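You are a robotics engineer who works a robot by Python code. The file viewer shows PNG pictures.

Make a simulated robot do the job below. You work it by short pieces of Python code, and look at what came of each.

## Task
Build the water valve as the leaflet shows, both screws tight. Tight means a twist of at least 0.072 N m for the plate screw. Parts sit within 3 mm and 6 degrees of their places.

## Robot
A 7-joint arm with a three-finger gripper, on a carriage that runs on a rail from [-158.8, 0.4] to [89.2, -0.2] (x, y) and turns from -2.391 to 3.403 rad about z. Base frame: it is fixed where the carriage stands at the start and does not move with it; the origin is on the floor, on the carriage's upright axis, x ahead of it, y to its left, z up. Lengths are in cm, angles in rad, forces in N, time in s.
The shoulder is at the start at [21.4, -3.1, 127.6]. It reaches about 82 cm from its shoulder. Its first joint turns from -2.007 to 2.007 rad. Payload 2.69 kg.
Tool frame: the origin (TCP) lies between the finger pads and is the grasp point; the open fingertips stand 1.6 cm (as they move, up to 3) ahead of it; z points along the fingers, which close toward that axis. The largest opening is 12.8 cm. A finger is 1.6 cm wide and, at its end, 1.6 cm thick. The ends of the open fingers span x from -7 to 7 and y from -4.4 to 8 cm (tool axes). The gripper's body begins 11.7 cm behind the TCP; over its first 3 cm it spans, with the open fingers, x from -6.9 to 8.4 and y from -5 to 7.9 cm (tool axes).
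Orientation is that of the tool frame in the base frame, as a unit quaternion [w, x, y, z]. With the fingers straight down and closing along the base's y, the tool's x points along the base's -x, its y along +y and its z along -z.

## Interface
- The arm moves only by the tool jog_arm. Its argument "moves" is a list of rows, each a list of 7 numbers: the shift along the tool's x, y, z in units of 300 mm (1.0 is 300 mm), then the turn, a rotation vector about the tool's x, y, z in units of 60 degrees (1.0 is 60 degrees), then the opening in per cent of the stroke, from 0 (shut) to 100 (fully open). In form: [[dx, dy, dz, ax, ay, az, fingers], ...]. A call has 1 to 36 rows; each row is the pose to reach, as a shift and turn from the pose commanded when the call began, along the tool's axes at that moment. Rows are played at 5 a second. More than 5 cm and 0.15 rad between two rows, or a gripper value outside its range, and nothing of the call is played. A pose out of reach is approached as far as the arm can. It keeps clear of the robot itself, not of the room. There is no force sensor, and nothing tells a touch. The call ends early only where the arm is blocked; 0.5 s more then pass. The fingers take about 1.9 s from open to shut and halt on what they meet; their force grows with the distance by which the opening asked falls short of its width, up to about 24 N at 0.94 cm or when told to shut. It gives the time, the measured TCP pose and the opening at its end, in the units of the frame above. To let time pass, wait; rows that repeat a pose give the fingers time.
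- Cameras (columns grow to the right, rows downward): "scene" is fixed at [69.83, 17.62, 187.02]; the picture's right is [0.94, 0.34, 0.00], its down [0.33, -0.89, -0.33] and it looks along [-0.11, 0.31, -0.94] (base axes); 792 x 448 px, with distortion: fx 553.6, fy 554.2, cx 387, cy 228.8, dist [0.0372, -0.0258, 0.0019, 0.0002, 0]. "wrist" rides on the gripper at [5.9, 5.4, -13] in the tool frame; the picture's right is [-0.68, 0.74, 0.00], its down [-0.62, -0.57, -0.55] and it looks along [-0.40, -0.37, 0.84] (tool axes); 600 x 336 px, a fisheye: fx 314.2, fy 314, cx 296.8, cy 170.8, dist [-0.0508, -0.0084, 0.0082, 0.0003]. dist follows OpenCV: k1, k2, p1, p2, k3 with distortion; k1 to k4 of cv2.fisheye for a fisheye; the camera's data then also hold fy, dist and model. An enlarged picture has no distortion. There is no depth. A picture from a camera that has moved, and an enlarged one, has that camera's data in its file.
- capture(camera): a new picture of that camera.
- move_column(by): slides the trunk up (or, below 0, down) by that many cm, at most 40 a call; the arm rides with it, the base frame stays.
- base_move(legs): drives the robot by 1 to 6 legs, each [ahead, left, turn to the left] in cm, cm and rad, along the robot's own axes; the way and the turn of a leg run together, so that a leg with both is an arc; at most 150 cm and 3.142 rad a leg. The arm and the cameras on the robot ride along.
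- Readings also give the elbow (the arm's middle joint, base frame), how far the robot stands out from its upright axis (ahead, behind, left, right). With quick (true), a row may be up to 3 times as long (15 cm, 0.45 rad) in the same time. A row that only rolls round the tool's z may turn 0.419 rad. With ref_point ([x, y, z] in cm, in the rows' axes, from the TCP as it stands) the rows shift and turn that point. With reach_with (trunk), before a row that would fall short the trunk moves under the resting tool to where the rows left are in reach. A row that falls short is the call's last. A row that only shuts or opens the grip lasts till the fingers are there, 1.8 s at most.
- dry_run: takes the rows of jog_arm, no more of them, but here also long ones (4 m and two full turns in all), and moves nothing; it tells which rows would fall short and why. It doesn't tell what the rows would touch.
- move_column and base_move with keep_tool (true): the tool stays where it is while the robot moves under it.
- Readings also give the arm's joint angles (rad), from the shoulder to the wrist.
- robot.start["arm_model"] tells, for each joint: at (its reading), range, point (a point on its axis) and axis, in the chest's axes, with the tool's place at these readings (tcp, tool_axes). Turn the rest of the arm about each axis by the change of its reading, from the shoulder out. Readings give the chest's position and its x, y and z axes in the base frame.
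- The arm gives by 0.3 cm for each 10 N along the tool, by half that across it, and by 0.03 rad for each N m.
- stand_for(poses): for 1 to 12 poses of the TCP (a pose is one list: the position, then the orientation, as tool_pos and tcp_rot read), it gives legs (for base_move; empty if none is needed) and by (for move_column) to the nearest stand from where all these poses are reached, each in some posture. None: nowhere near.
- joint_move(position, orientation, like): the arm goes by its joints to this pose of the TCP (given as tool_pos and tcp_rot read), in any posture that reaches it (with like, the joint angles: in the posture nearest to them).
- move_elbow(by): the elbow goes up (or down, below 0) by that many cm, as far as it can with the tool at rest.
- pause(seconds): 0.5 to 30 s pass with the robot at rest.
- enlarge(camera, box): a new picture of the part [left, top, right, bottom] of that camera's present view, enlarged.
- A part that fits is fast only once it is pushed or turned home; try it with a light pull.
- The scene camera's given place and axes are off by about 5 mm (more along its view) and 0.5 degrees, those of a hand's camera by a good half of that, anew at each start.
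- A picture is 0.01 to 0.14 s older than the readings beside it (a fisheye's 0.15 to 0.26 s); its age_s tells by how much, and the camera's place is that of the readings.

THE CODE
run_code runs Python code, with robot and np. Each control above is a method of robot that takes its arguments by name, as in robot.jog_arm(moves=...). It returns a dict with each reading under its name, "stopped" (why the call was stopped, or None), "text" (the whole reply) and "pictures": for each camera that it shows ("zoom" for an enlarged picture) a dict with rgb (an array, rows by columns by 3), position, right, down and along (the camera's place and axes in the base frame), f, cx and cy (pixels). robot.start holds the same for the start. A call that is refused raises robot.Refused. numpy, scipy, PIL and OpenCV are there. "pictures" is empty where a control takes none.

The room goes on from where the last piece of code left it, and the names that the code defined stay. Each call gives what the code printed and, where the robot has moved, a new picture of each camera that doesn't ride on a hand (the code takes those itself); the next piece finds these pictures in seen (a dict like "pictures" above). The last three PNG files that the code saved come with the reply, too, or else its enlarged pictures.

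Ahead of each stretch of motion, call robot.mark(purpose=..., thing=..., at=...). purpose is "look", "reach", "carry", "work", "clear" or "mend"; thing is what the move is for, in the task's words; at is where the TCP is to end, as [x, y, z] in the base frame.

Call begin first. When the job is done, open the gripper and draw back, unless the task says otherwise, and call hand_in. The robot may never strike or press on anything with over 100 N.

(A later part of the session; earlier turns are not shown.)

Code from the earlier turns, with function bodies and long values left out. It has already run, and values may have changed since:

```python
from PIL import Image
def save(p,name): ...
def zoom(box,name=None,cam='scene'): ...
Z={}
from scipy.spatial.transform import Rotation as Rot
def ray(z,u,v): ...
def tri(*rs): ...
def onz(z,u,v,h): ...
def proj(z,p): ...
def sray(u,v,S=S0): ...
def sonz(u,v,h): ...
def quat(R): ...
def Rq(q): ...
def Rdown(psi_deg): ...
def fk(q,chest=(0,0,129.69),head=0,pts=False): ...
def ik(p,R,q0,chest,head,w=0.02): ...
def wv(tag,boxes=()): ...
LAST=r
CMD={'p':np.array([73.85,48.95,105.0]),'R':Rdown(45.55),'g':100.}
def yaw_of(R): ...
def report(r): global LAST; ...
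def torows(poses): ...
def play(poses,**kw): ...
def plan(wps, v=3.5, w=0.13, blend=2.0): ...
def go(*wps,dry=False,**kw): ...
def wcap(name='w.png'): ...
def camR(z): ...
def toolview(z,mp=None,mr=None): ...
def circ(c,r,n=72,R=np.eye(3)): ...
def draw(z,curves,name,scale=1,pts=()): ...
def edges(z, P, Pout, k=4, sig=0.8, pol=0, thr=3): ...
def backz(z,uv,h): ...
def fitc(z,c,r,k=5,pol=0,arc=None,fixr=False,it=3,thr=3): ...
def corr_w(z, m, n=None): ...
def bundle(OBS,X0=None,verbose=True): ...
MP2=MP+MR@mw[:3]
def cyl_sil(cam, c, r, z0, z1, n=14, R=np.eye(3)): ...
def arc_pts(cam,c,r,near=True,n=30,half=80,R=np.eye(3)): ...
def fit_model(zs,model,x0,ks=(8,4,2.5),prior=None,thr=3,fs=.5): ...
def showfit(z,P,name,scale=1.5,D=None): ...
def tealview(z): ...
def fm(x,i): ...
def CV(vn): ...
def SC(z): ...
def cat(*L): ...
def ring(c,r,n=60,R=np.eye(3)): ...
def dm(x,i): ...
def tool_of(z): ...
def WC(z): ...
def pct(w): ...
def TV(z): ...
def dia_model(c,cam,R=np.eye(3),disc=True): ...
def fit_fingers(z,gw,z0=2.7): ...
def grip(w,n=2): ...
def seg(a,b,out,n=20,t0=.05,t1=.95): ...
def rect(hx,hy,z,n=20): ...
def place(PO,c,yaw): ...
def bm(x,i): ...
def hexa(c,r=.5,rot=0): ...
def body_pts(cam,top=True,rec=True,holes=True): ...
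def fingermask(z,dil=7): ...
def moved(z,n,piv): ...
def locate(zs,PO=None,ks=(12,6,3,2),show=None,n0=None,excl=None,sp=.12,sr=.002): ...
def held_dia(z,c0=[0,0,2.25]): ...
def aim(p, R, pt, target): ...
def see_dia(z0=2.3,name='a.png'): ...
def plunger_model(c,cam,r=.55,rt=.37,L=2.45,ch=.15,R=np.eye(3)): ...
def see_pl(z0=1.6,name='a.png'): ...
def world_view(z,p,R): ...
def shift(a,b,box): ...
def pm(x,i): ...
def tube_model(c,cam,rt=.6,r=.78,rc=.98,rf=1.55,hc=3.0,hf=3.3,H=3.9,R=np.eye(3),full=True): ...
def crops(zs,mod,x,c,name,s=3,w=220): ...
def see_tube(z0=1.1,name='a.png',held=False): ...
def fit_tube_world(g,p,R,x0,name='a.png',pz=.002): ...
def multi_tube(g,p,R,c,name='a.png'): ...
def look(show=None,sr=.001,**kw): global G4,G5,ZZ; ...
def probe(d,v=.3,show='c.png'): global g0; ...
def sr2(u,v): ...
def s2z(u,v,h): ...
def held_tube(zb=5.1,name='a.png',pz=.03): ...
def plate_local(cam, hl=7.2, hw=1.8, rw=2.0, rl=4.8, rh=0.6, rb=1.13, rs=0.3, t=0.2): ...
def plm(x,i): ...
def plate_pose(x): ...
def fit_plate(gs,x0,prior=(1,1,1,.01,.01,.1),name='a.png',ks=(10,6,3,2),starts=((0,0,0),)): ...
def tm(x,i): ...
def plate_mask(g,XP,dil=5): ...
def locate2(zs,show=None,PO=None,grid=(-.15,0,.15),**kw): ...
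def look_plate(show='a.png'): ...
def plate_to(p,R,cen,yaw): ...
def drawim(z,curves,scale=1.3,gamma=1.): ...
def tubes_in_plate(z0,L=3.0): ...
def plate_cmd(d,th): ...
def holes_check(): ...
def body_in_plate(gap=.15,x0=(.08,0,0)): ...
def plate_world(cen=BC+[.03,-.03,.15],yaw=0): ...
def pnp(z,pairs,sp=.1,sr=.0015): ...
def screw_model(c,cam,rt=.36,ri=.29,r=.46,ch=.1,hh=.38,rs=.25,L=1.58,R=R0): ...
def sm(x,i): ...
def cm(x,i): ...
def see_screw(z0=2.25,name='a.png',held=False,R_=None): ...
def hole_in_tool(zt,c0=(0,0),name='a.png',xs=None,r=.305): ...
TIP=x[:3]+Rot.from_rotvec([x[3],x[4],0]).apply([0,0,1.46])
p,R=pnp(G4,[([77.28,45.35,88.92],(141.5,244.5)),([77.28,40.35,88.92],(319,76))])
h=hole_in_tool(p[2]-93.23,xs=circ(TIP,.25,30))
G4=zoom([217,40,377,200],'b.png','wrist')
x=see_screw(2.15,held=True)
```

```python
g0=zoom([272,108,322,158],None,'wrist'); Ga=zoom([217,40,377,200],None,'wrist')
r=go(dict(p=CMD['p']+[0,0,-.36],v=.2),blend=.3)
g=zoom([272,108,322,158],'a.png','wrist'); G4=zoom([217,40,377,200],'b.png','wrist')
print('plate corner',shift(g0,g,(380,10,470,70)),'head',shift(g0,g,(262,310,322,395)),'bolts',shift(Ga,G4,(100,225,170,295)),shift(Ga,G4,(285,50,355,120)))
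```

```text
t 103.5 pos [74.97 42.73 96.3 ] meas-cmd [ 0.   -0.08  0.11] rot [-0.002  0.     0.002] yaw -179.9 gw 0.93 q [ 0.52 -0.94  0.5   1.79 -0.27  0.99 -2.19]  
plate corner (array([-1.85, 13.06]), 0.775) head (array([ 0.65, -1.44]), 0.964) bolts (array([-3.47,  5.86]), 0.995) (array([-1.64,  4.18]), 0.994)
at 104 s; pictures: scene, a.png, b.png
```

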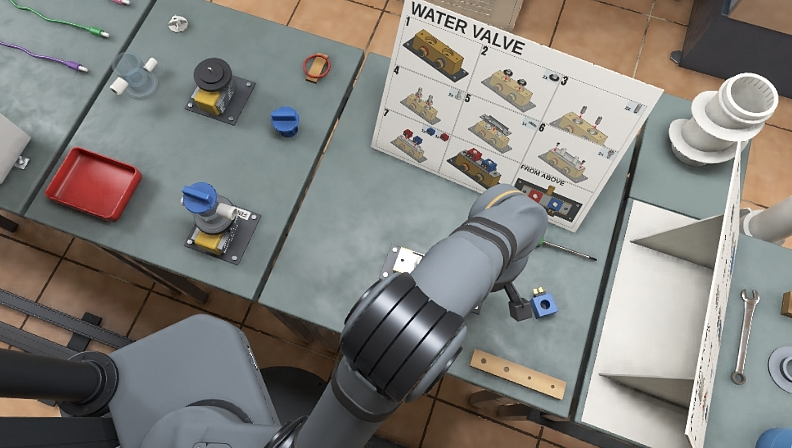

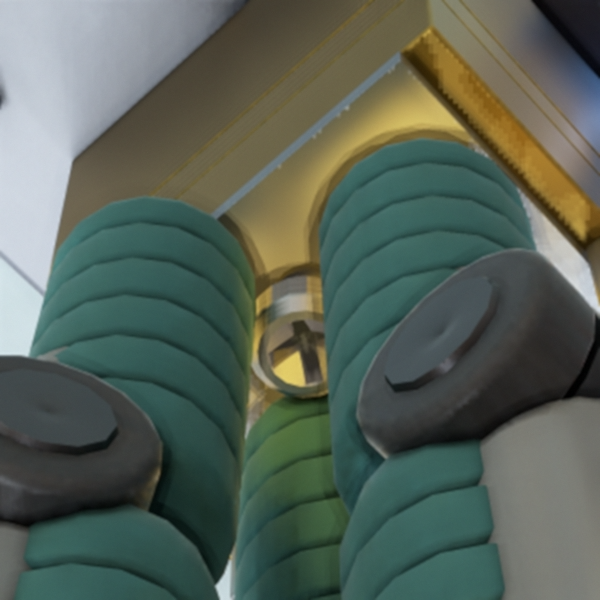

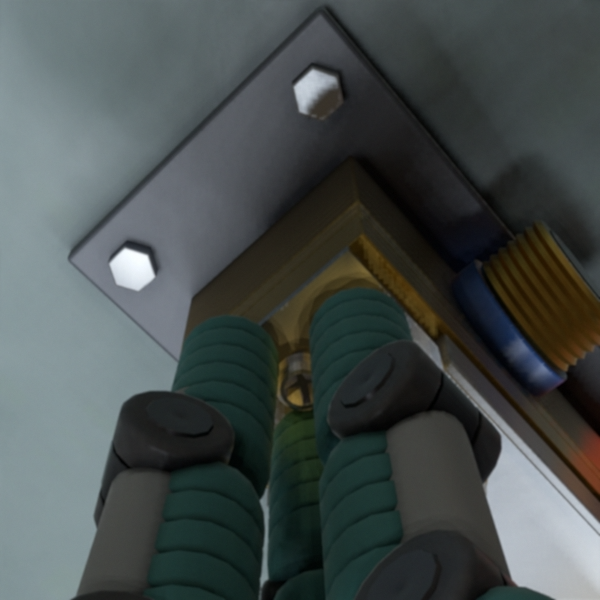

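```python
def roll(ang,dz=0,g=None,step=.41,look_every=None):
    n=int(np.ceil(abs(ang)/step)); R_=CMD['R'].copy(); p_=CMD['p'].copy(); g=CMD['g'] if g is None else g
    out=[]
    # rows are rotation vectors from the pose at the call's start
    rows=[[0,0,float(dz*k/n/30),0,0,float(ang*k/n/np.radians(60)),float(g)] for k in range(1,n+1)]
    r=robot.jog_arm(moves=rows)
    CMD.update(p=p_+R_[:,2]*dz,R=R_@Rot.from_euler('z',ang).as_matrix(),g=g); report(r); return r
robot.mark(purpose='work',thing='plate screw',at=[74.97,42.8,96.2])
r=roll(np.radians(240))
g=zoom([272,108,322,158],'a.png','wrist'); G4=zoom([217,40,377,200],'b.png','wrist')
```

```text
t 106.2 pos [74.89 42.88 96.19] meas-cmd [-0.08  0.08  0.  ] rot [-0.003 -0.001 -0.002] yaw -60.1 gw 0.88 q [ 0.25 -0.58  0.42  1.95 -0.24  0.9   1.94]
at 106 s; pictures: scene, a.png, b.png
```

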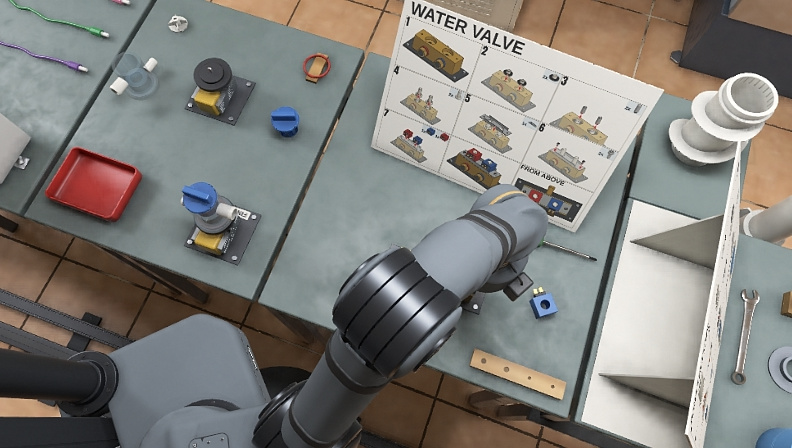

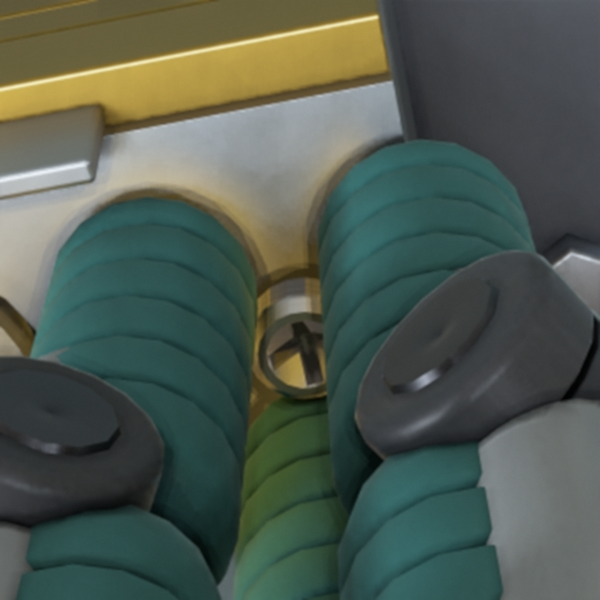

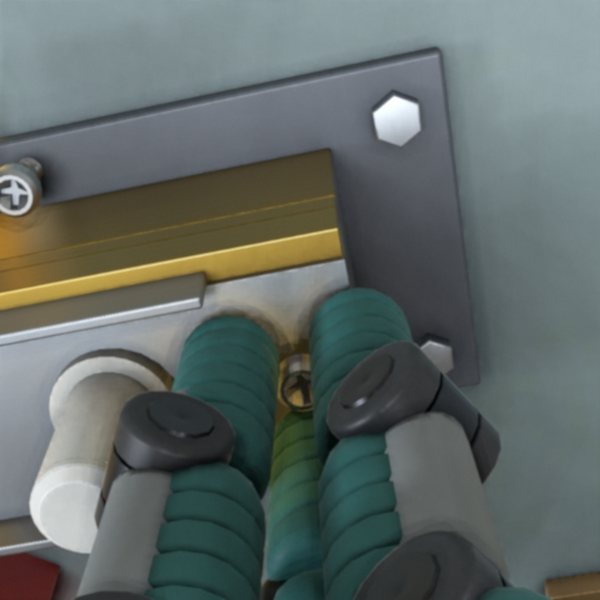

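```python
g0=g; Ga=G4
r=go(dict(p=CMD['p']+[0,0,.25],v=.25),blend=.3)
g=zoom([272,108,322,158],'a.png','wrist'); G4=zoom([217,40,377,200],None,'wrist')
print('rail end',shift(g0,g,(50,95,130,190)),'corner',shift(g0,g,(345,5,410,100)),'head',shift(g0,g,(262,310,322,395)),'bolt',shift(Ga,G4,(365,85,430,150)))
```

```text
t 106.7 pos [74.9  42.89 96.19] meas-cmd [-0.07  0.09 -0.25] rot [-0.002  0.004  0.003] yaw -59.8 gw 0.88 q [ 0.25 -0.58  0.42  1.95 -0.24  0.91  1.94]  
rail end (array([-3.83,  4.38]), 0.991) corner (array([-5.46, -1.17]), 0.992) head (array([-0.1,  0.1]), 0.999) bolt (array([-3.27, -2.05]), 0.998)
at 107 s; pictures: scene, a.png
```

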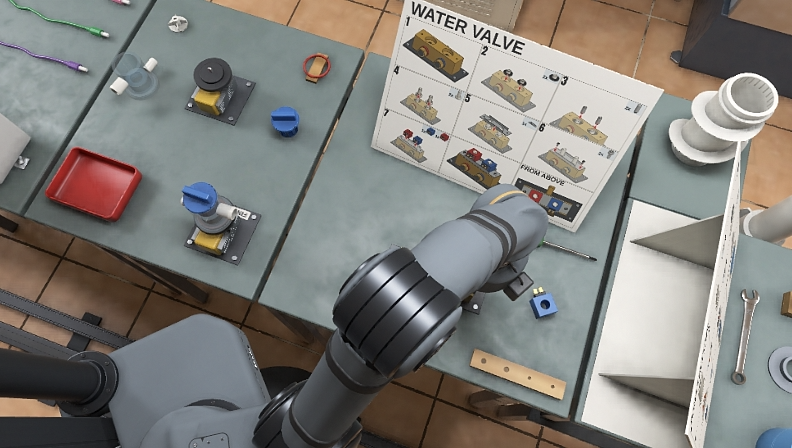

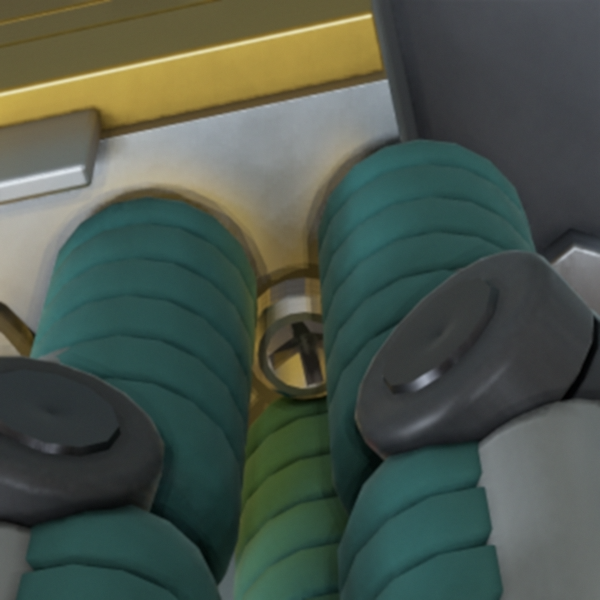

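```python
robot.mark(purpose='clear',thing='plate screw',at=[75,42.8,100])
a=CMD['p']+[0,0,-.2]
r=play([(a,CMD['R'],pct(1.7))]*2)
g=zoom([272,108,322,158],'c.png','wrist'); G4=zoom([217,40,377,200],None,'wrist'); GS1=(g,G4,dict(CMD))
zs=[CV('Ssd'),CV('2b'),CV('1c'),CV('0b')]
# profile knots: distance from butt
KS=np.array([0.15,.5,1.2,2,3,4,5,6,7,7.6,8.3,9,9.5,9.8]); KR=np.array([.8,1.15,1.45,1.55,1.6,1.6,1.55,1.4,1.2,1.15,1.2,1.2,1.05,.7])
butt=tri(ray(zs[0],66,140),ray(zs[1],379,107),ray(zs[2],526,153)); tip=tri(ray(zs[0],710,357),ray(zs[1],322.5,435.5),ray(zs[2],487.5,483)); print(butt,tip)
print('neck',tri(ray(zs[0],393,250),ray(zs[1],343,311),ray(zs[2],502,347)))
def frame(ax):
    ax=ax/np.linalg.norm(ax); e=np.cross([0,0,1.],ax); e/=np.linalg.norm(e); return np.c_[e,np.cross(ax,e),ax]
def drv_sil(cam,b,ax,S,Rr):
    F=frame(ax); L=[]
    for s,r_ in zip(S,Rr): L.append(cyl_sil(cam,b+F[:,2]*s,r_,0,0,n=1,R=F))
    return cat(*L)
Sh=np.linspace(1,9.2,42); Ss=np.linspace(10.6,18,20)
def dmod(x,i):
    b=np.array([butt[0][0],x[0],x[1]])+(np.r_[0,x[19+i],0] if i else 0); ax=np.array([1,x[2],x[3]])
    return drv_sil(zs[i]['position'],b,ax,np.r_[Sh,Ss],np.r_[np.interp(Sh,KS,x[5:19]),np.full(20,x[4])])
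d=tip[0]-butt[0]
x,sd,res,D=fit_model(zs,dmod,np.r_[butt[0][1],89.75,d[1]/d[0],-.05,.3,KR,0,0,0,0],prior=[1,1,1,1,.1]+[.2]*14+[.05]*4,ks=(10,6,4,3,2)); print(x,res); DRV=x
Image.fromarray(drawim(zs[0],[dmod(x,0)[0]],1.5)).save('a.png');Image.fromarray(np.hstack([drawim(zs[i],[dmod(x,i)[0]],1.3) for i in (1,3)])).save('b.png')
```

```text
t 107.2 pos [74.91 42.9  96.23] meas-cmd [-0.06  0.09 -0.01] rot [-0.002  0.004  0.003] yaw -59.8 gw 1.74 q [ 0.25 -0.58  0.42  1.94 -0.24  0.91  1.94]  
(array([74.838, 55.795, 89.671]), [0.072, 0.031, 0.042]) (array([95.511, 56.324, 88.601]), [0.01, 0.015, 0.02])
neck (array([85.297, 55.807, 89.936]), [0.035, 0.024, 0.041])
[54.958 92.182  0.016 -0.038  0.372  0.8    1.587  1.68   1.663  1.666  1.65   1.632  1.549  1.328  1.293  1.283  1.38   1.05   0.7   -0.     0.175  0.433
 -0.998] 0.30463963459233234
at 107 s; pictures: scene, c.png, a.png, b.png
```

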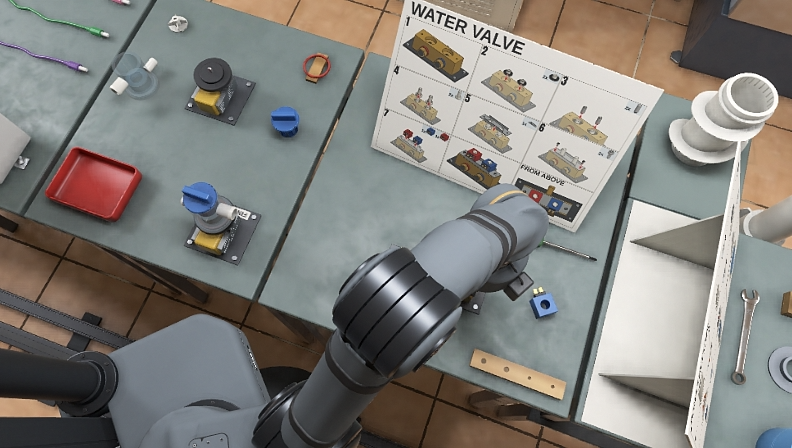

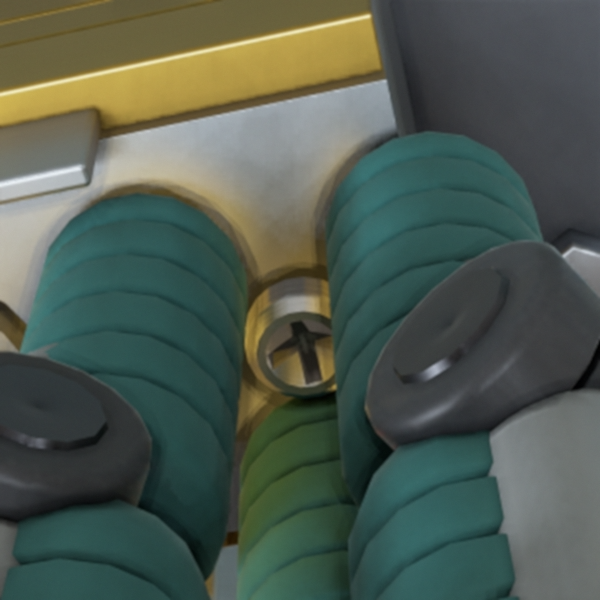

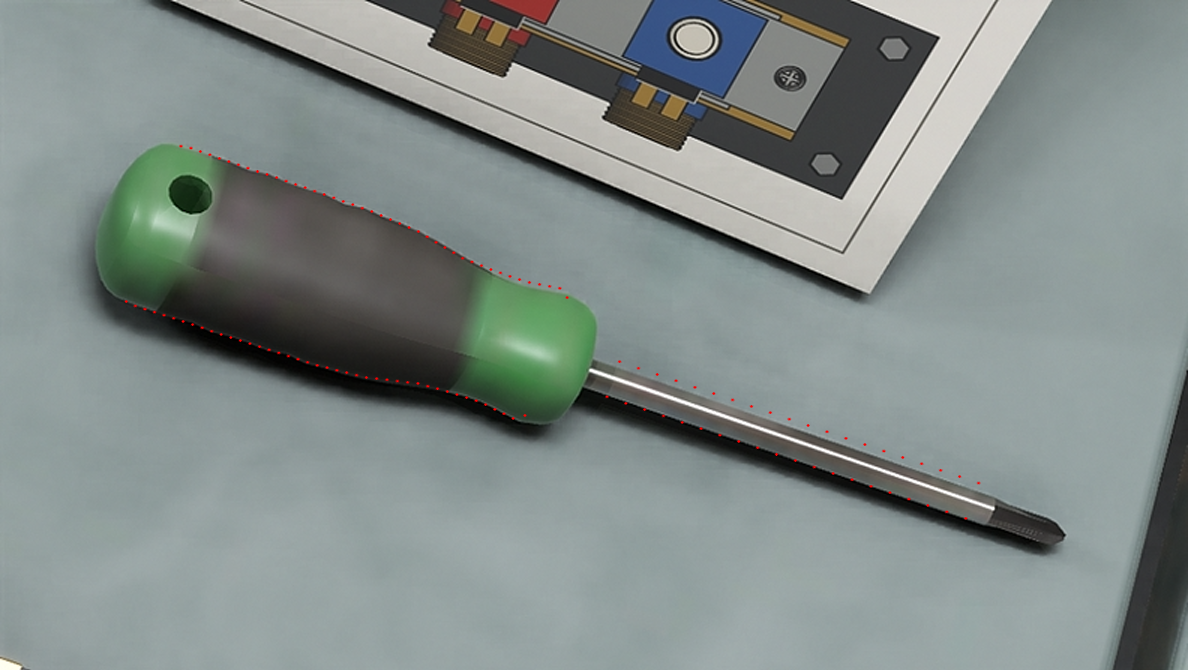

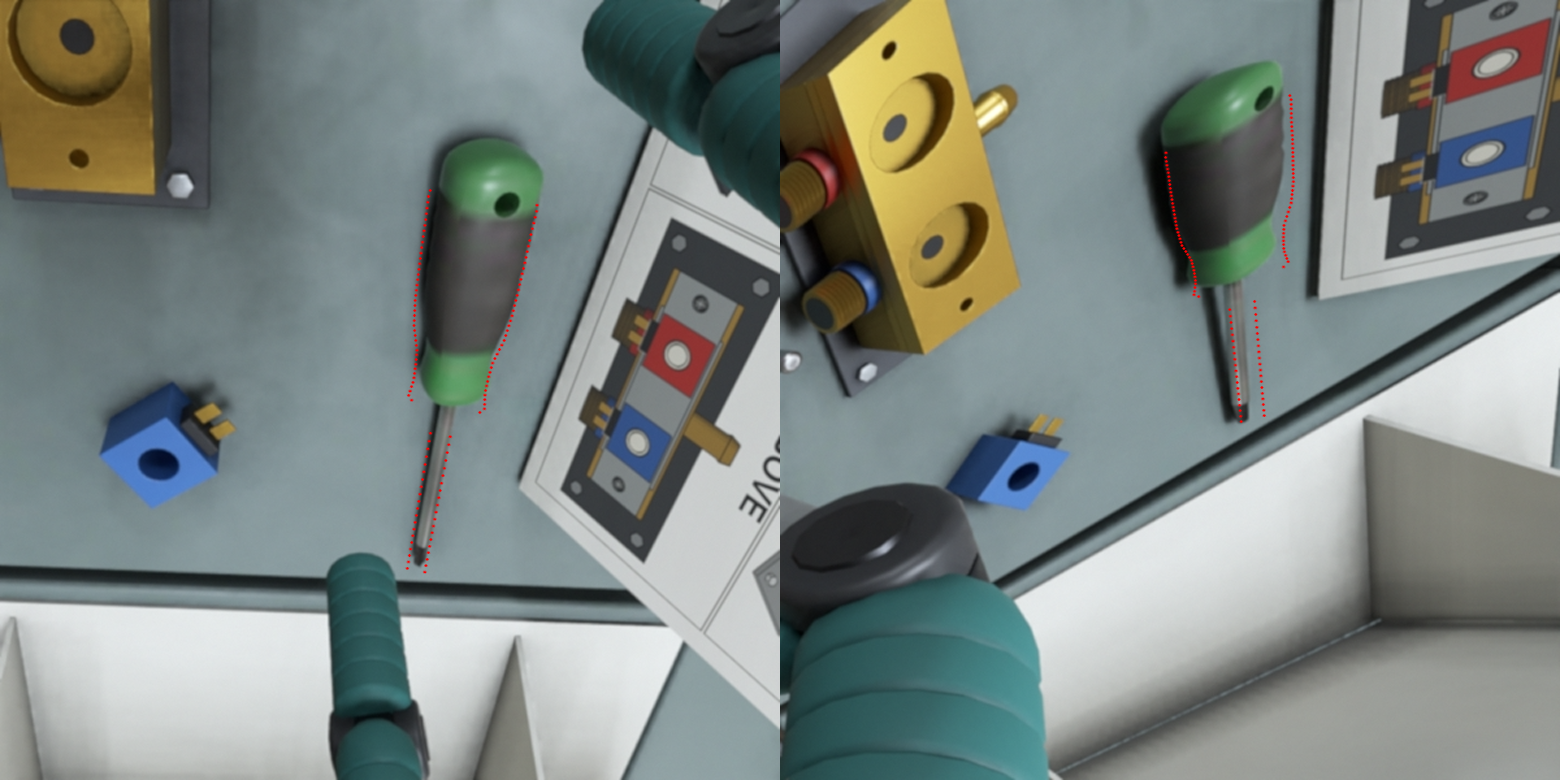

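```python
# lines of the shaft's middle in each view -> planes -> axis
def plane(z,a,b):
    o,d1=ray(z,*a); _,d2=ray(z,*b); n=np.cross(d1,d2); n/=np.linalg.norm(n); return n,n@o
pls=[plane(zs[0],(395,250),(710,357)),plane(zs[1],(343,312),(322.5,435.5)),plane(zs[2],(502,348),(487.5,483)),plane(zs[3],(351,218),(355,324))]
for xx in (74.85,85.2,95.5):
    A=np.array([n[1:] for n,c in pls]); b=np.array([c-n[0]*xx for n,c in pls]); s=np.linalg.lstsq(A,b,rcond=None)[0]; print(xx,s,(A@s-b).round(2))
DT=np.array([95.51,56.32,88.6])
for zb in (89.9,):
    DB_=onz(zs[0],66,140,zb); print(DB_)
    ax=(DT-DB_)/np.linalg.norm(DT-DB_); print(ax,np.linalg.norm(DT-DB_))
    KR=np.array([.8,1.25,1.6,1.66,1.68,1.7,1.68,1.55,1.3,1.22,1.22,1.26,1.2,1.0])
    S_=np.r_[np.linspace(.2,9.8,50),Ss]; R_=np.r_[np.interp(S_[:50],KS,KR),np.full(20,.3)]
    Image.fromarray(drawim(zs[0],[drv_sil(zs[0]['position'],DB_,ax,S_,R_)[0]],1.5)).save('a.png')
    Image.fromarray(np.hstack([drawim(zs[i],[drv_sil(zs[i]['position'],DB_,ax,S_,R_)[0]],1.3) for i in (1,3)])).save('b.png')
gt=zoom([575,245,601,267],'c.png')
```

```text
74.85 [55.419 90.852] [ 0.02 -0.03  0.01 -0.  ]
85.2 [55.885 89.676] [ 0.01 -0.01  0.01 -0.  ]
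95.5 [56.35  88.505] [ 0. -0. -0. -0.]
[74.875 55.76  89.9  ]
[ 0.998  0.027 -0.063] 20.683452231023868
at 107 s; pictures: a.png, b.png, c.png
```

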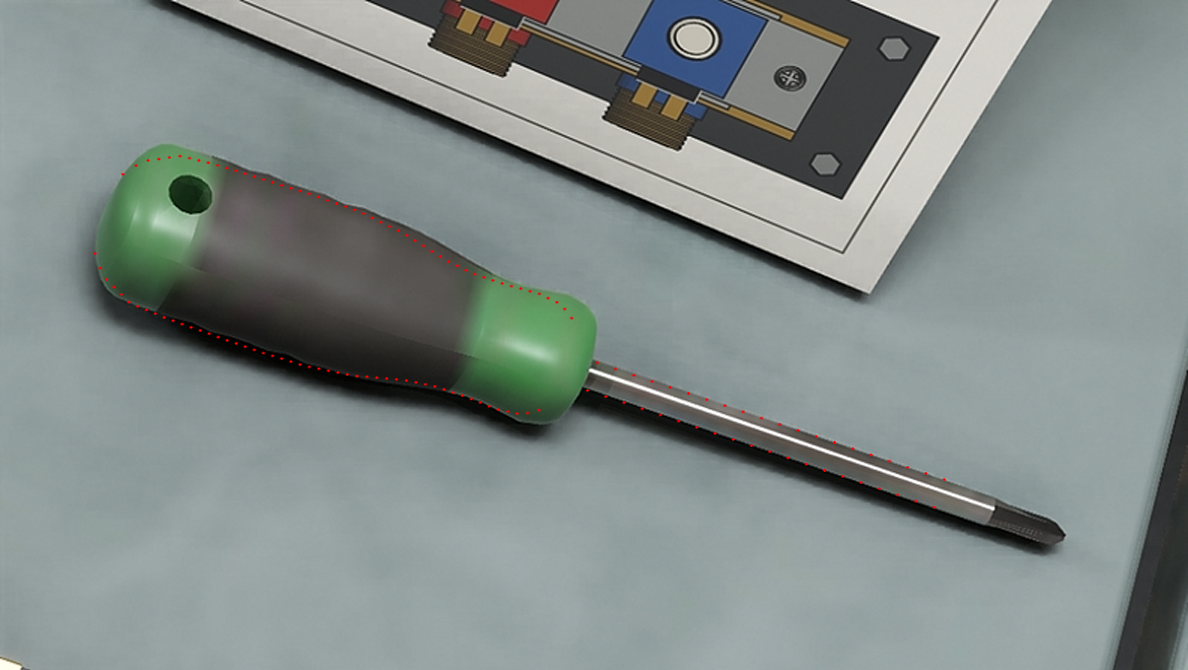

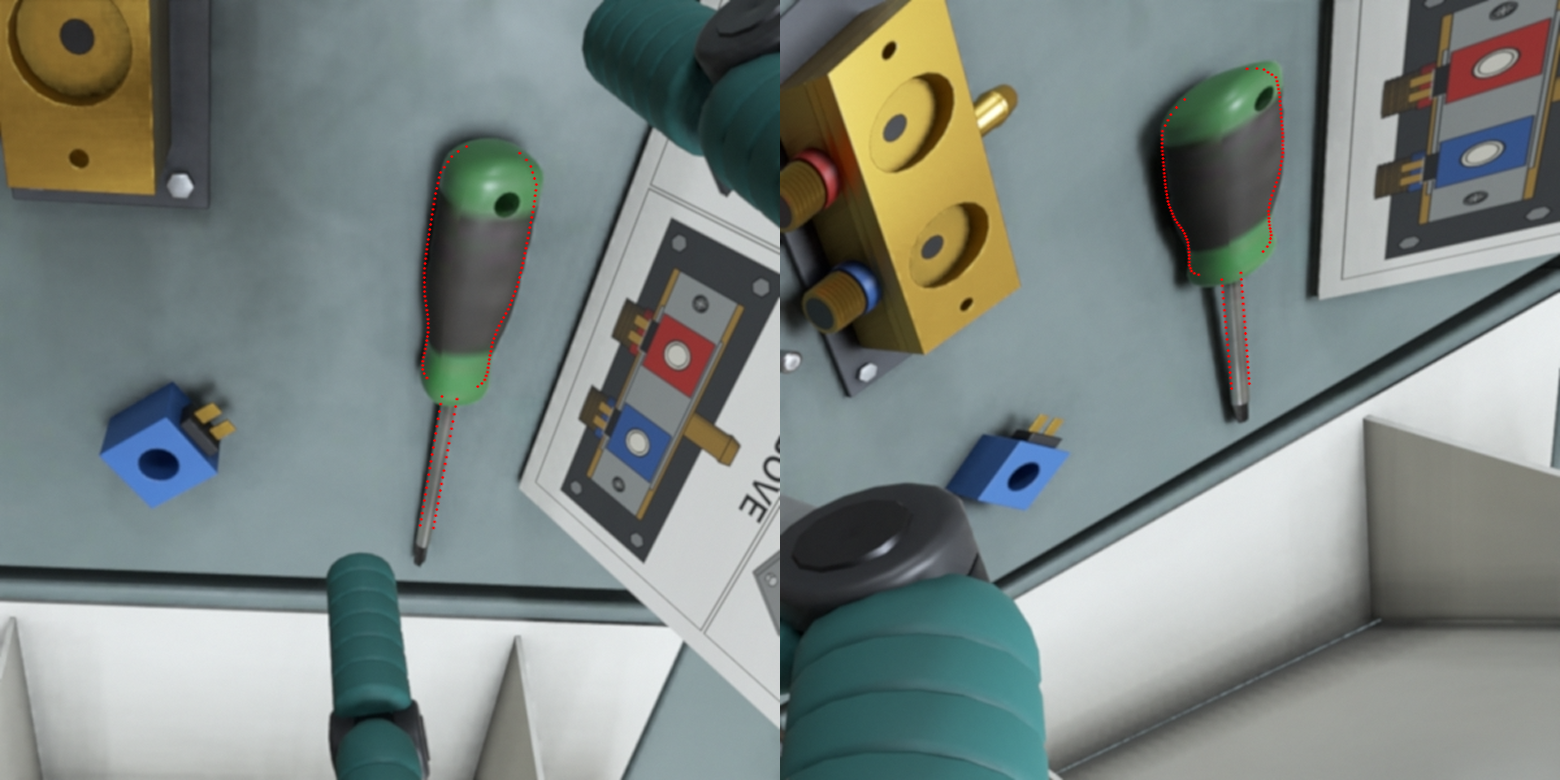

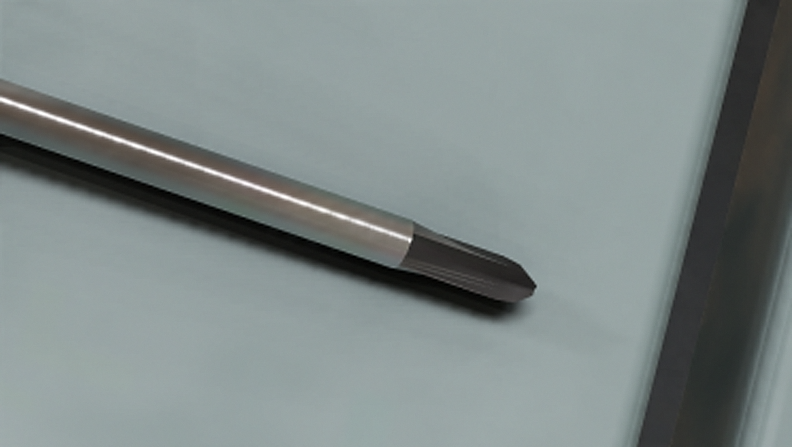

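```python
DT=np.array([95.51,56.34,88.5]); DB_=np.array([74.87,55.48,90.65]); DAX=(DT-DB_)/np.linalg.norm(DT-DB_); print(DAX,np.linalg.norm(DT-DB_))
def Rside(tau,az):
    t=np.radians(tau);a=np.radians(az); z=np.array([np.cos(t)*np.cos(a),np.cos(t)*np.sin(a),-np.sin(t)]); y=np.array([np.sin(t)*np.cos(a),np.sin(t)*np.sin(a),np.cos(t)])
    return np.c_[np.cross(y,z),y,z]
AZ=np.degrees(np.arctan2(DAX[1],DAX[0])); RG=Rside(14.5,AZ)
tipsG=DB_+DAX*4.3; tipsG[2]=90.3; PG=tipsG-RG[:,2]*2.78; print(AZ,tipsG,PG)
CH=np.array(LAST['chest position']); HD=.795; print(CH)
wps=[dict(p=[75,42.8,100.5],v=2),dict(p=[74,49,101],R=Rside(65,AZ+10),g=pct(4)),dict(p=PG-RG[:,2]*6+[0,0,3],R=Rside(22,AZ),g=pct(5)),dict(p=PG-RG[:,2]*5.5+[0,0,.6],R=RG),dict(p=PG+[0,0,.5])]
ps=go(*wps,dry=True)
q=np.array(LAST['joint angles'])
for pp,RR,gg in ps[::2]+[ps[-1]]:
    q,e=ik(pp,RR,q,CH,HD); a,b,L=fk(q,CH,HD,True); print(pp.round(1),q.round(2),round(e,2),'elbow',L[3].round(0),'wrist',L[5].round(0))
```

```text
[ 0.994  0.041 -0.104] 20.769489642261316
2.385944030388831 [79.143 55.658 90.3  ] [76.454 55.546 90.996]
[ 42.99  -0.   113.73]
17 would fall short: row 11, 12, 13, 14, 15, 16, 17 (row 11: joint 1, 7 at its end (1 is at the shoulder); short by 1.7 cm and 0.14 rad; another posture of the arm reaches the last pose; with reach_with the robot looks for a place from which the rows are in reach)
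[75.  42.8 96.7] [ 0.25 -0.58  0.41  1.95 -0.24  0.92  1.93] 0.0 elbow [ 67.  26. 139.] wrist [ 75.  43. 125.]
[75.  43.1 99.8] [ 0.23 -0.57  0.34  1.91 -0.29  1.03  1.93] 0.0 elbow [ 66.  24. 140.] wrist [ 74.  43. 128.]
[ 74.6  45.5 100.7] [ 0.13 -0.59  0.28  1.98 -0.46  0.91  2.34] 0.0 elbow [ 63.  25. 140.] wrist [ 69.  44. 128.]
[ 74.   48.4 100.8] [ 0.02 -0.64  0.3   2.03 -0.8   0.86  2.93] 0.0 elbow [ 60.  27. 140.] wrist [ 63.  46. 127.]
[73.1 50.7 99.5] [-1.58  1.36  0.61  1.71 -1.13  0.69  2.99] 0.0 elbow [ 46.  32. 135.] wrist [ 56.  48. 122.]
[72.  52.8 97.7] [-1.94  1.59  0.96  1.2  -1.32  1.03  2.99] 2.13 elbow [ 43.  34. 127.] wrist [ 52.  53. 117.]
[71.  54.8 95.6] [-1.94  1.44  1.37  0.69 -1.64  1.46  2.99] 3.76 elbow [ 41.  38. 116.] wrist [ 47.  60. 108.]
[73.3 55.4 92.5] [-1.94  1.45  1.85  0.04 -1.86  1.54  2.94] 2.51 elbow [ 40.  36. 103.] wrist [47. 58. 99.]
[76.5 55.5 91.5] [-1.94  1.51  1.86  0.04 -1.84  1.42  2.99] 1.69 elbow [ 42.  35. 102.] wrist [50. 57. 98.]
[76.5 55.5 91.5] [-1.94  1.51  1.86  0.04 -1.84  1.42  2.99] 1.69 elbow [ 42.  35. 102.] wrist [50. 57. 98.]
at 107 s; pictures: scene
```

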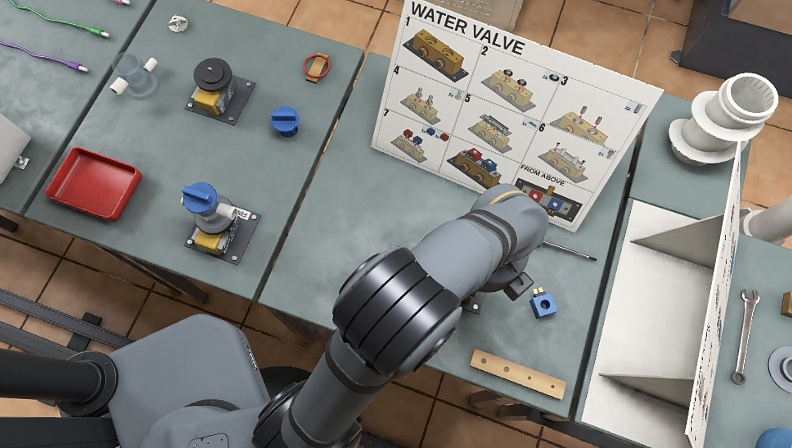

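```python
def Rtr(tau,roll,az=None): return Rside(tau,AZ if az is None else az)@Rot.from_euler('z',roll,degrees=True).as_matrix()
def smooth_path(keys,b=2.0):
    # keys: list of (n_rows, vector); first is the start. Linear in the vector, corners rounded.
    T=np.cumsum([k[0] for k in keys]); X=np.array([k[1] for k in keys],float); n=int(np.ceil(T[-1]+b)); out=[]
    for k in range(1,n+1):
        t=k*(T[-1]+b)/n; ts=np.linspace(t-b,t,21); out.append(np.array([np.interp(ts,T,X[:,j]).mean() for j in range(X.shape[1])]))
    return out
def topose(v): return (v[:3].copy(),Rtr(v[3],v[4],v[6] if len(v)>6 else None),float(v[5]))
def steps(ps):
    pp=[(CMD['p'],CMD['R'],0)]+ps
    return max(np.linalg.norm(a[0]-b[0]) for a,b in zip(pp,pp[1:])),max(Rot.from_matrix(a[1].T@b[1]).magnitude() for a,b in zip(pp,pp[1:]))
def sim(ps,every=2,q=None):
    q=np.array(LAST['joint angles']) if q is None else q
    for i,(pp,RR,gg) in enumerate(ps):
        q,e=ik(pp,RR,q,CH,HD)
        if i%every==0 or i==len(ps)-1:
            a,b,L=fk(q,CH,HD,True); print(i,pp.round(1),q.round(2),round(e,2),'elbow',L[3].round(0),'wrist',L[5].round(0),'cam',(pp+RR@MP2).round(0))
    return q
r0=Rot.from_matrix(Rside(90,AZ).T@CMD['R']).as_rotvec(degrees=True); print(r0)
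roll0=360+r0[2]
PRE=PG-RG[:,2]*5.5+[0,0,.7]
keys=[(0,np.r_[CMD['p'],90,roll0,CMD['g']]),(2,np.r_[74.97,42.8,100.6,90,roll0,CMD['g']]),(10,np.r_[72.5,50.5,102.5,72,roll0-175,pct(3.5)]),(9,np.r_[PRE+[0,-1,5.5],32,15,pct(5)]),(4,np.r_[PRE,14.5,0,pct(5)])]
ps=[topose(v) for v in smooth_path(keys)]; print(len(ps),steps(ps)); q=sim(ps)
print(robot.dry_run(moves=torows(ps))['text'])
```

```text
[  0.      0.    -27.614]
27 (np.float64(1.6720533775293203), 0.3070315300554852)
0 [75.  42.8 96.8] [ 0.25 -0.58  0.41  1.95 -0.24  0.92  1.93] 0.0 elbow [ 67.  26. 139.] wrist [ 75.  43. 125.] cam [ 77.  51. 110.]
2 [ 74.9  43.  100.1] [ 0.24 -0.58  0.34  1.89 -0.29  1.06  1.82] 0.0 elbow [ 66.  24. 140.] wrist [ 75.  43. 128.] cam [ 76.  51. 113.]
4 [ 74.5  44.3 101. ] [ 0.24 -0.65  0.34  1.85 -0.37  1.09  1.39] 0.0 elbow [ 65.  25. 140.] wrist [ 73.  44. 129.] cam [ 71.  52. 114.]
6 [ 74.   45.9 101.4] [ 0.23 -0.72  0.36  1.81 -0.44  1.09  0.89] 0.0 elbow [ 64.  25. 139.] wrist [ 70.  46. 129.] cam [ 66.  50. 113.]
8 [ 73.5  47.4 101.7] [ 0.22 -0.77  0.38  1.78 -0.53  1.11  0.38] 0.0 elbow [ 63.  26. 139.] wrist [ 68.  47. 129.] cam [ 63.  47. 113.]
10 [ 73.   49.  102.1] [ 0.19 -0.8   0.4   1.74 -0.61  1.14 -0.14] 0.0 elbow [ 62.  27. 139.] wrist [ 66.  49. 129.] cam [ 64.  44. 113.]
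12 [ 72.5  50.4 102.3] [ 0.15 -0.82  0.42  1.72 -0.71  1.16 -0.64] 0.0 elbow [ 61.  29. 138.] wrist [ 64.  50. 129.] cam [ 66.  43. 114.]
14 [ 72.2  51.3 101.6] [ 0.1  -0.86  0.46  1.77 -0.89  1.14 -0.97] 0.0 elbow [ 59.  30. 138.] wrist [ 60.  51. 127.] cam [ 68.  43. 114.]
16 [ 71.9  52.2 100.8] [ 0.03 -0.88  0.51  1.82 -1.09  1.17 -1.29] 0.0 elbow [ 57.  32. 137.] wrist [ 56.  52. 123.] cam [ 69.  46. 115.]
18 [71.6 53.  99.9] [-0.06 -0.87  0.59  1.86 -1.28  1.23 -1.64] 0.0 elbow [ 55.  35. 136.] wrist [ 52.  52. 120.] cam [ 68.  51. 115.]
20 [71.3 53.9 99. ] [-0.16 -0.82  0.7   1.88 -1.45  1.33 -2.03] 0.0 elbow [ 52.  38. 133.] wrist [ 49.  53. 116.] cam [ 65.  56. 113.]
22 [71.1 54.6 97.2] [-0.24 -0.78  0.85  1.86 -1.6   1.44 -2.24] 0.0 elbow [ 49.  41. 130.] wrist [ 46.  54. 110.] cam [ 62.  59. 109.]
24 [71.1 55.1 94.4] [-0.3  -0.74  1.06  1.78 -1.73  1.58 -2.27] 0.0 elbow [ 47.  44. 125.] wrist [ 45.  54. 104.] cam [ 60.  60. 104.]
26 [71.1 55.3 93.1] [-0.33 -0.71  1.17  1.72 -1.79  1.65 -2.32] 0.0 elbow [ 47.  45. 122.] wrist [ 44.  54. 100.] cam [ 60.  61. 101.]
would fall short: row 14, 15, 16, 17, 18, 19, 20, 21, 22, 23, 24, 25, 26, 27 (row 14: the arm would meet the robot's body; short by 0.1 cm and 1.414 rad; another posture of the arm reaches the last pose; with reach_with the robot looks for a place from which the rows are in reach)
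at 107 s; pictures: scene
```

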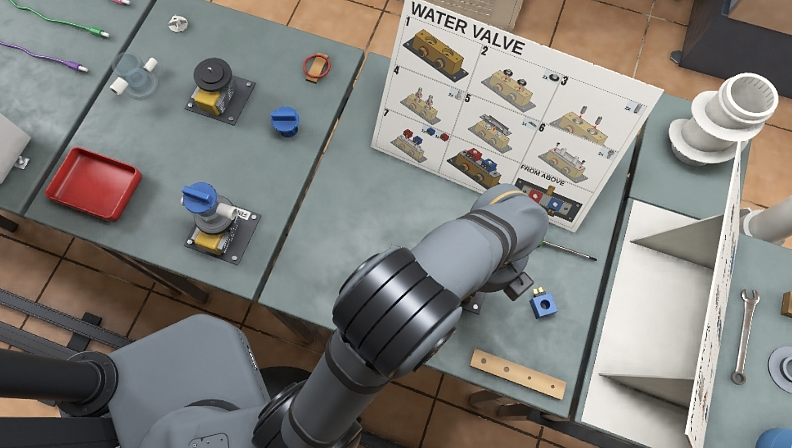

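```python
def torows(poses):
    rows=[]; prev=np.zeros(3)
    for p,R,g in poses:
        d=CMD['R'].T@(p-CMD['p'])/30.
        v=Rot.from_matrix(CMD['R'].T@R).as_rotvec(); n=np.linalg.norm(v)
        if n>1e-6:
            c=[v/n*(n+2*np.pi*k) for k in (-1,0,1)]; v=min(c,key=lambda a:np.linalg.norm(a-prev))
        prev=v; rows.append([float(x) for x in np.r_[d,v/np.radians(60),np.clip(g,0,100)]])
    return rows
MID=np.r_[73,49,102.3,90,90,pct(3.5),AZ]
keys=[(0,np.r_[CMD['p'],90,roll0,CMD['g'],AZ]),(2,np.r_[74.97,42.8,100.8,90,roll0,CMD['g'],AZ]),(10.5,MID)]
psA=[topose(v) for v in smooth_path(keys,1.5)]
keys=[(0,MID),(11,np.r_[PRE+[0,-1,5.5],35,8,pct(5),AZ]),(3,np.r_[PRE+[0,0,1.8],20,0,pct(5),AZ])]
psB=[topose(v) for v in smooth_path(keys,1.5)]
print(len(psA),steps(psA),len(psB),steps([psA[-1]]+psB)); q=sim(psA+psB,3)
print(robot.dry_run(moves=torows(psA+psB))['text'])
print(max(Rot.from_matrix(a[1].T@b[1]).magnitude() for a,b in zip(psB,psB[1:])))
```

```text
14 (np.float64(2.071001244974025), 0.40289836036999876) 16 (np.float64(8.887211317393092), 2.052752523294607)
0 [75.  42.8 97. ] [ 0.25 -0.58  0.4   1.94 -0.25  0.93  1.93] 0.0 elbow [ 67.  26. 139.] wrist [ 75.  43. 125.] cam [ 77.  51. 110.]
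3 [ 74.7  43.5 101. ] [ 0.27 -0.62  0.35  1.83 -0.31  1.12  1.39] 0.0 elbow [ 66.  24. 139.] wrist [ 75.  44. 129.] cam [ 72.  51. 114.]
6 [ 74.2  45.3 101.4] [ 0.32 -0.73  0.41  1.72 -0.33  1.19  0.21] 0.0 elbow [ 66.  25. 139.] wrist [ 74.  45. 129.] cam [ 66.  46. 114.]
9 [ 73.6  47.1 101.8] [ 0.35 -0.8   0.46  1.61 -0.35  1.26 -0.98] 0.0 elbow [ 66.  26. 138.] wrist [ 74.  47. 130.] cam [ 70.  40. 115.]
12 [ 73.1  48.8 102.3] [ 0.36 -0.84  0.51  1.51 -0.37  1.33 -2.15] 0.0 elbow [ 66.  27. 137.] wrist [ 73.  49. 130.] cam [ 78.  43. 115.]
15 [ 72.8  49.6 101.9] [ 0.34 -0.9   0.5   1.54 -0.47  1.26 -2.29] 0.0 elbow [ 65.  28. 137.] wrist [ 70.  49. 130.] cam [ 78.  45. 116.]
18 [ 72.3  51.  100.9] [ 0.28 -1.02  0.52  1.64 -0.75  1.18 -2.28] 0.0 elbow [ 62.  29. 137.] wrist [ 63.  51. 127.] cam [ 75.  50. 116.]
21 [71.8 52.4 99.9] [ 0.2  -1.08  0.59  1.7  -1.06  1.22 -2.31] 0.0 elbow [ 58.  32. 136.] wrist [ 56.  52. 123.] cam [ 71.  54. 115.]
24 [71.3 53.8 98.9] [ 0.08 -1.08  0.73  1.72 -1.34  1.36 -2.43] 0.0 elbow [ 54.  36. 133.] wrist [ 50.  53. 117.] cam [ 66.  58. 113.]
27 [71.1 54.9 96.3] [-0.04 -1.04  0.96  1.68 -1.58  1.54 -2.47] 0.0 elbow [ 50.  40. 127.] wrist [ 46.  54. 109.] cam [ 62.  60. 107.]
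29 [71.1 55.3 94.9] [-0.09 -1.01  1.08  1.64 -1.67  1.63 -2.48] 0.0 elbow [ 49.  42. 124.] wrist [ 45.  54. 104.] cam [ 60.  61. 104.]
every row is in reach
0.15173549359969937
at 107 s; pictures: scene
```

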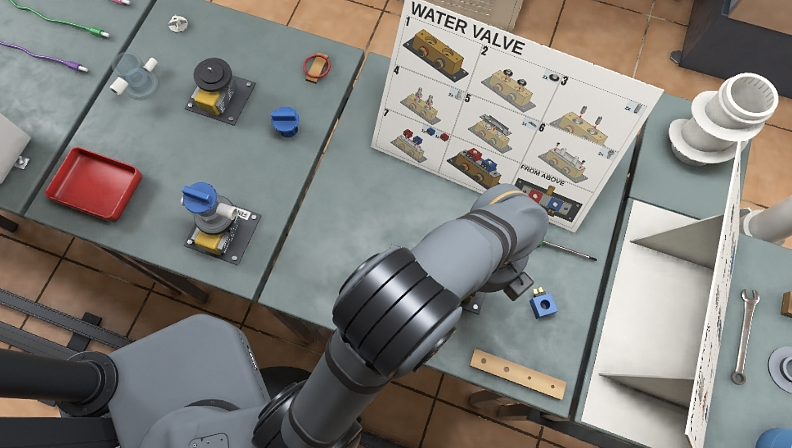

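```python
keys=[(0,MID),(13,np.r_[PRE+[0,-1,5.5],35,8,pct(5),AZ]),(3,np.r_[PRE+[0,0,1.8],20,0,pct(5),AZ])]
psB=[topose(v) for v in smooth_path(keys,1.5)]
robot.mark(purpose='reach',thing='screwdriver',at=[float(v) for v in PG])
try:
    r=play(psA)
except robot.Refused as e:
    print('refused',e); r=None
if r is not None and not r['stopped']:
    Fm=zoom([177,10,417,250],None,'wrist')
    r=play(psB); F=wcap(); Z['h']=zoom([270,60,540,260],'a.png')
```

```text
refused row 4 steps farther than a row can; nothing moved
at 107 s; pictures: scene
```

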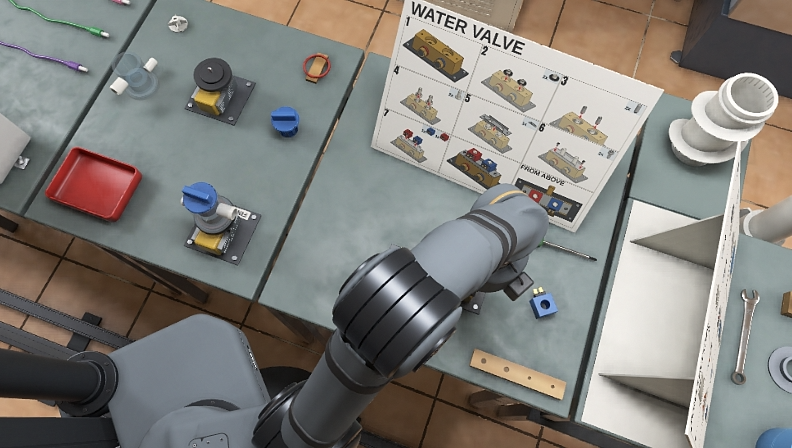

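```python
keys=[(0,np.r_[CMD['p'],90,roll0,CMD['g'],AZ]),(2.2,np.r_[74.97,42.8,100.3,90,roll0,CMD['g'],AZ]),(1,np.r_[74.9,43.1,101.2,90,roll0-4,CMD['g'],AZ]),(14,np.r_[73,49.5,102.3,82,100,pct(3.5),AZ]),(9,np.r_[PRE+[0,-1,5.5],35,8,pct(5),AZ]),(3.5,np.r_[PRE+[0,0,1.8],20,0,pct(5),AZ])]
ps=[topose(v) for v in smooth_path(keys,2)]; print(len(ps),steps(ps)); t=robot.dry_run(moves=torows(ps))['text']; print(t)
if 'every row' in t:
    r=play(ps,quick=True); F=wcap(); Z['h']=zoom([270,60,540,260],'a.png')
```

```text
32 (np.float64(1.6752361927341357), 0.2822230593726733)
every row is in reach
t 113.9 pos [70.99 55.39 94.79] meas-cmd [-0.14  0.07 -0.08] rot [0.001 0.004 0.004] yaw -87.4 gw 4.93 q [-0.17 -0.9   1.06  1.7  -1.68  1.6  -2.43]
at 114 s; pictures: scene, w.png, a.png
```

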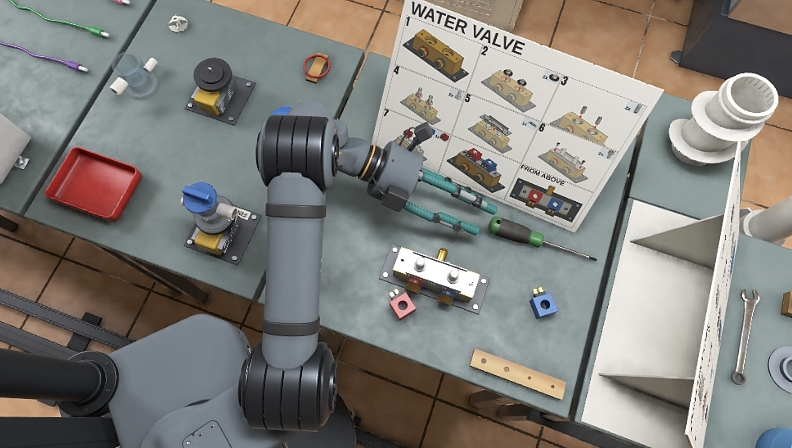

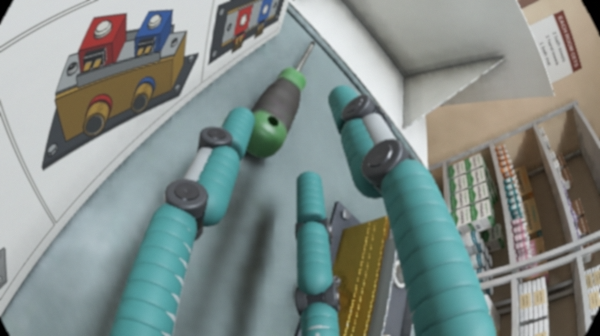

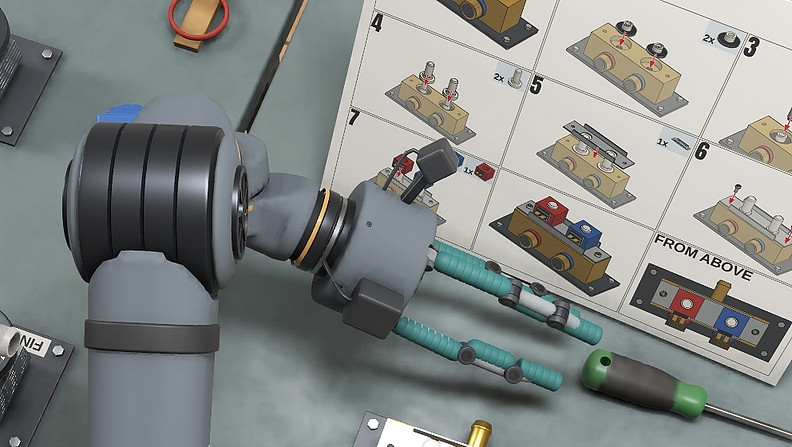

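```python
g=zoom([215,30,355,170],None,'wrist'); p=(CMD['p']+np.array(LAST['tool_pos']))/2; R=Rq(LAST['tcp_rot']); wvw=world_view(g,p,R)
KS=np.array([0,.15,.5,1.2,2,3,4,5,6,7,7.6,8.3,9.2,9.8,10.3]); KR=np.array([.2,.8,1.3,1.62,1.66,1.66,1.68,1.68,1.6,1.38,1.3,1.28,1.36,1.25,.6])
S_=np.r_[np.linspace(.3,10,40),np.linspace(11,19,12)]; R_=np.r_[np.interp(S_[:40],KS,KR),np.full(12,.26)]
z=SC(Z['h']); q=np.array(LAST['joint angles']); a,b,L=fk(q,CH,HD,True)
def sph(z,c,r): return circ(c,r,40,frame(c-z['position']))
Image.fromarray(np.hstack([drawim(wvw,[drv_sil(wvw['position'],DB_,DAX,S_,R_)[0],np.array([DT])],1.3),])).save('a.png')
Image.fromarray(drawim(z,[sph(z,L[5],6),circ(p-R[:,2]*11.7,5,40,R),circ(p-R[:,2]*18,5,40,R),drv_sil(z['position'],DB_,DAX,S_,R_)[0]]+[circ(p+R@np.array([(4.93/2+.8)*np.cos(t),(4.93/2+.8)*np.sin(t),2.65]),.8,20,R) for t in np.radians([90,210,330])],1.6)).save('b.png')
Z['f']=zoom([425,175,525,245],'c.png')
```

```text
at 114 s; pictures: a.png, b.png, c.png
```

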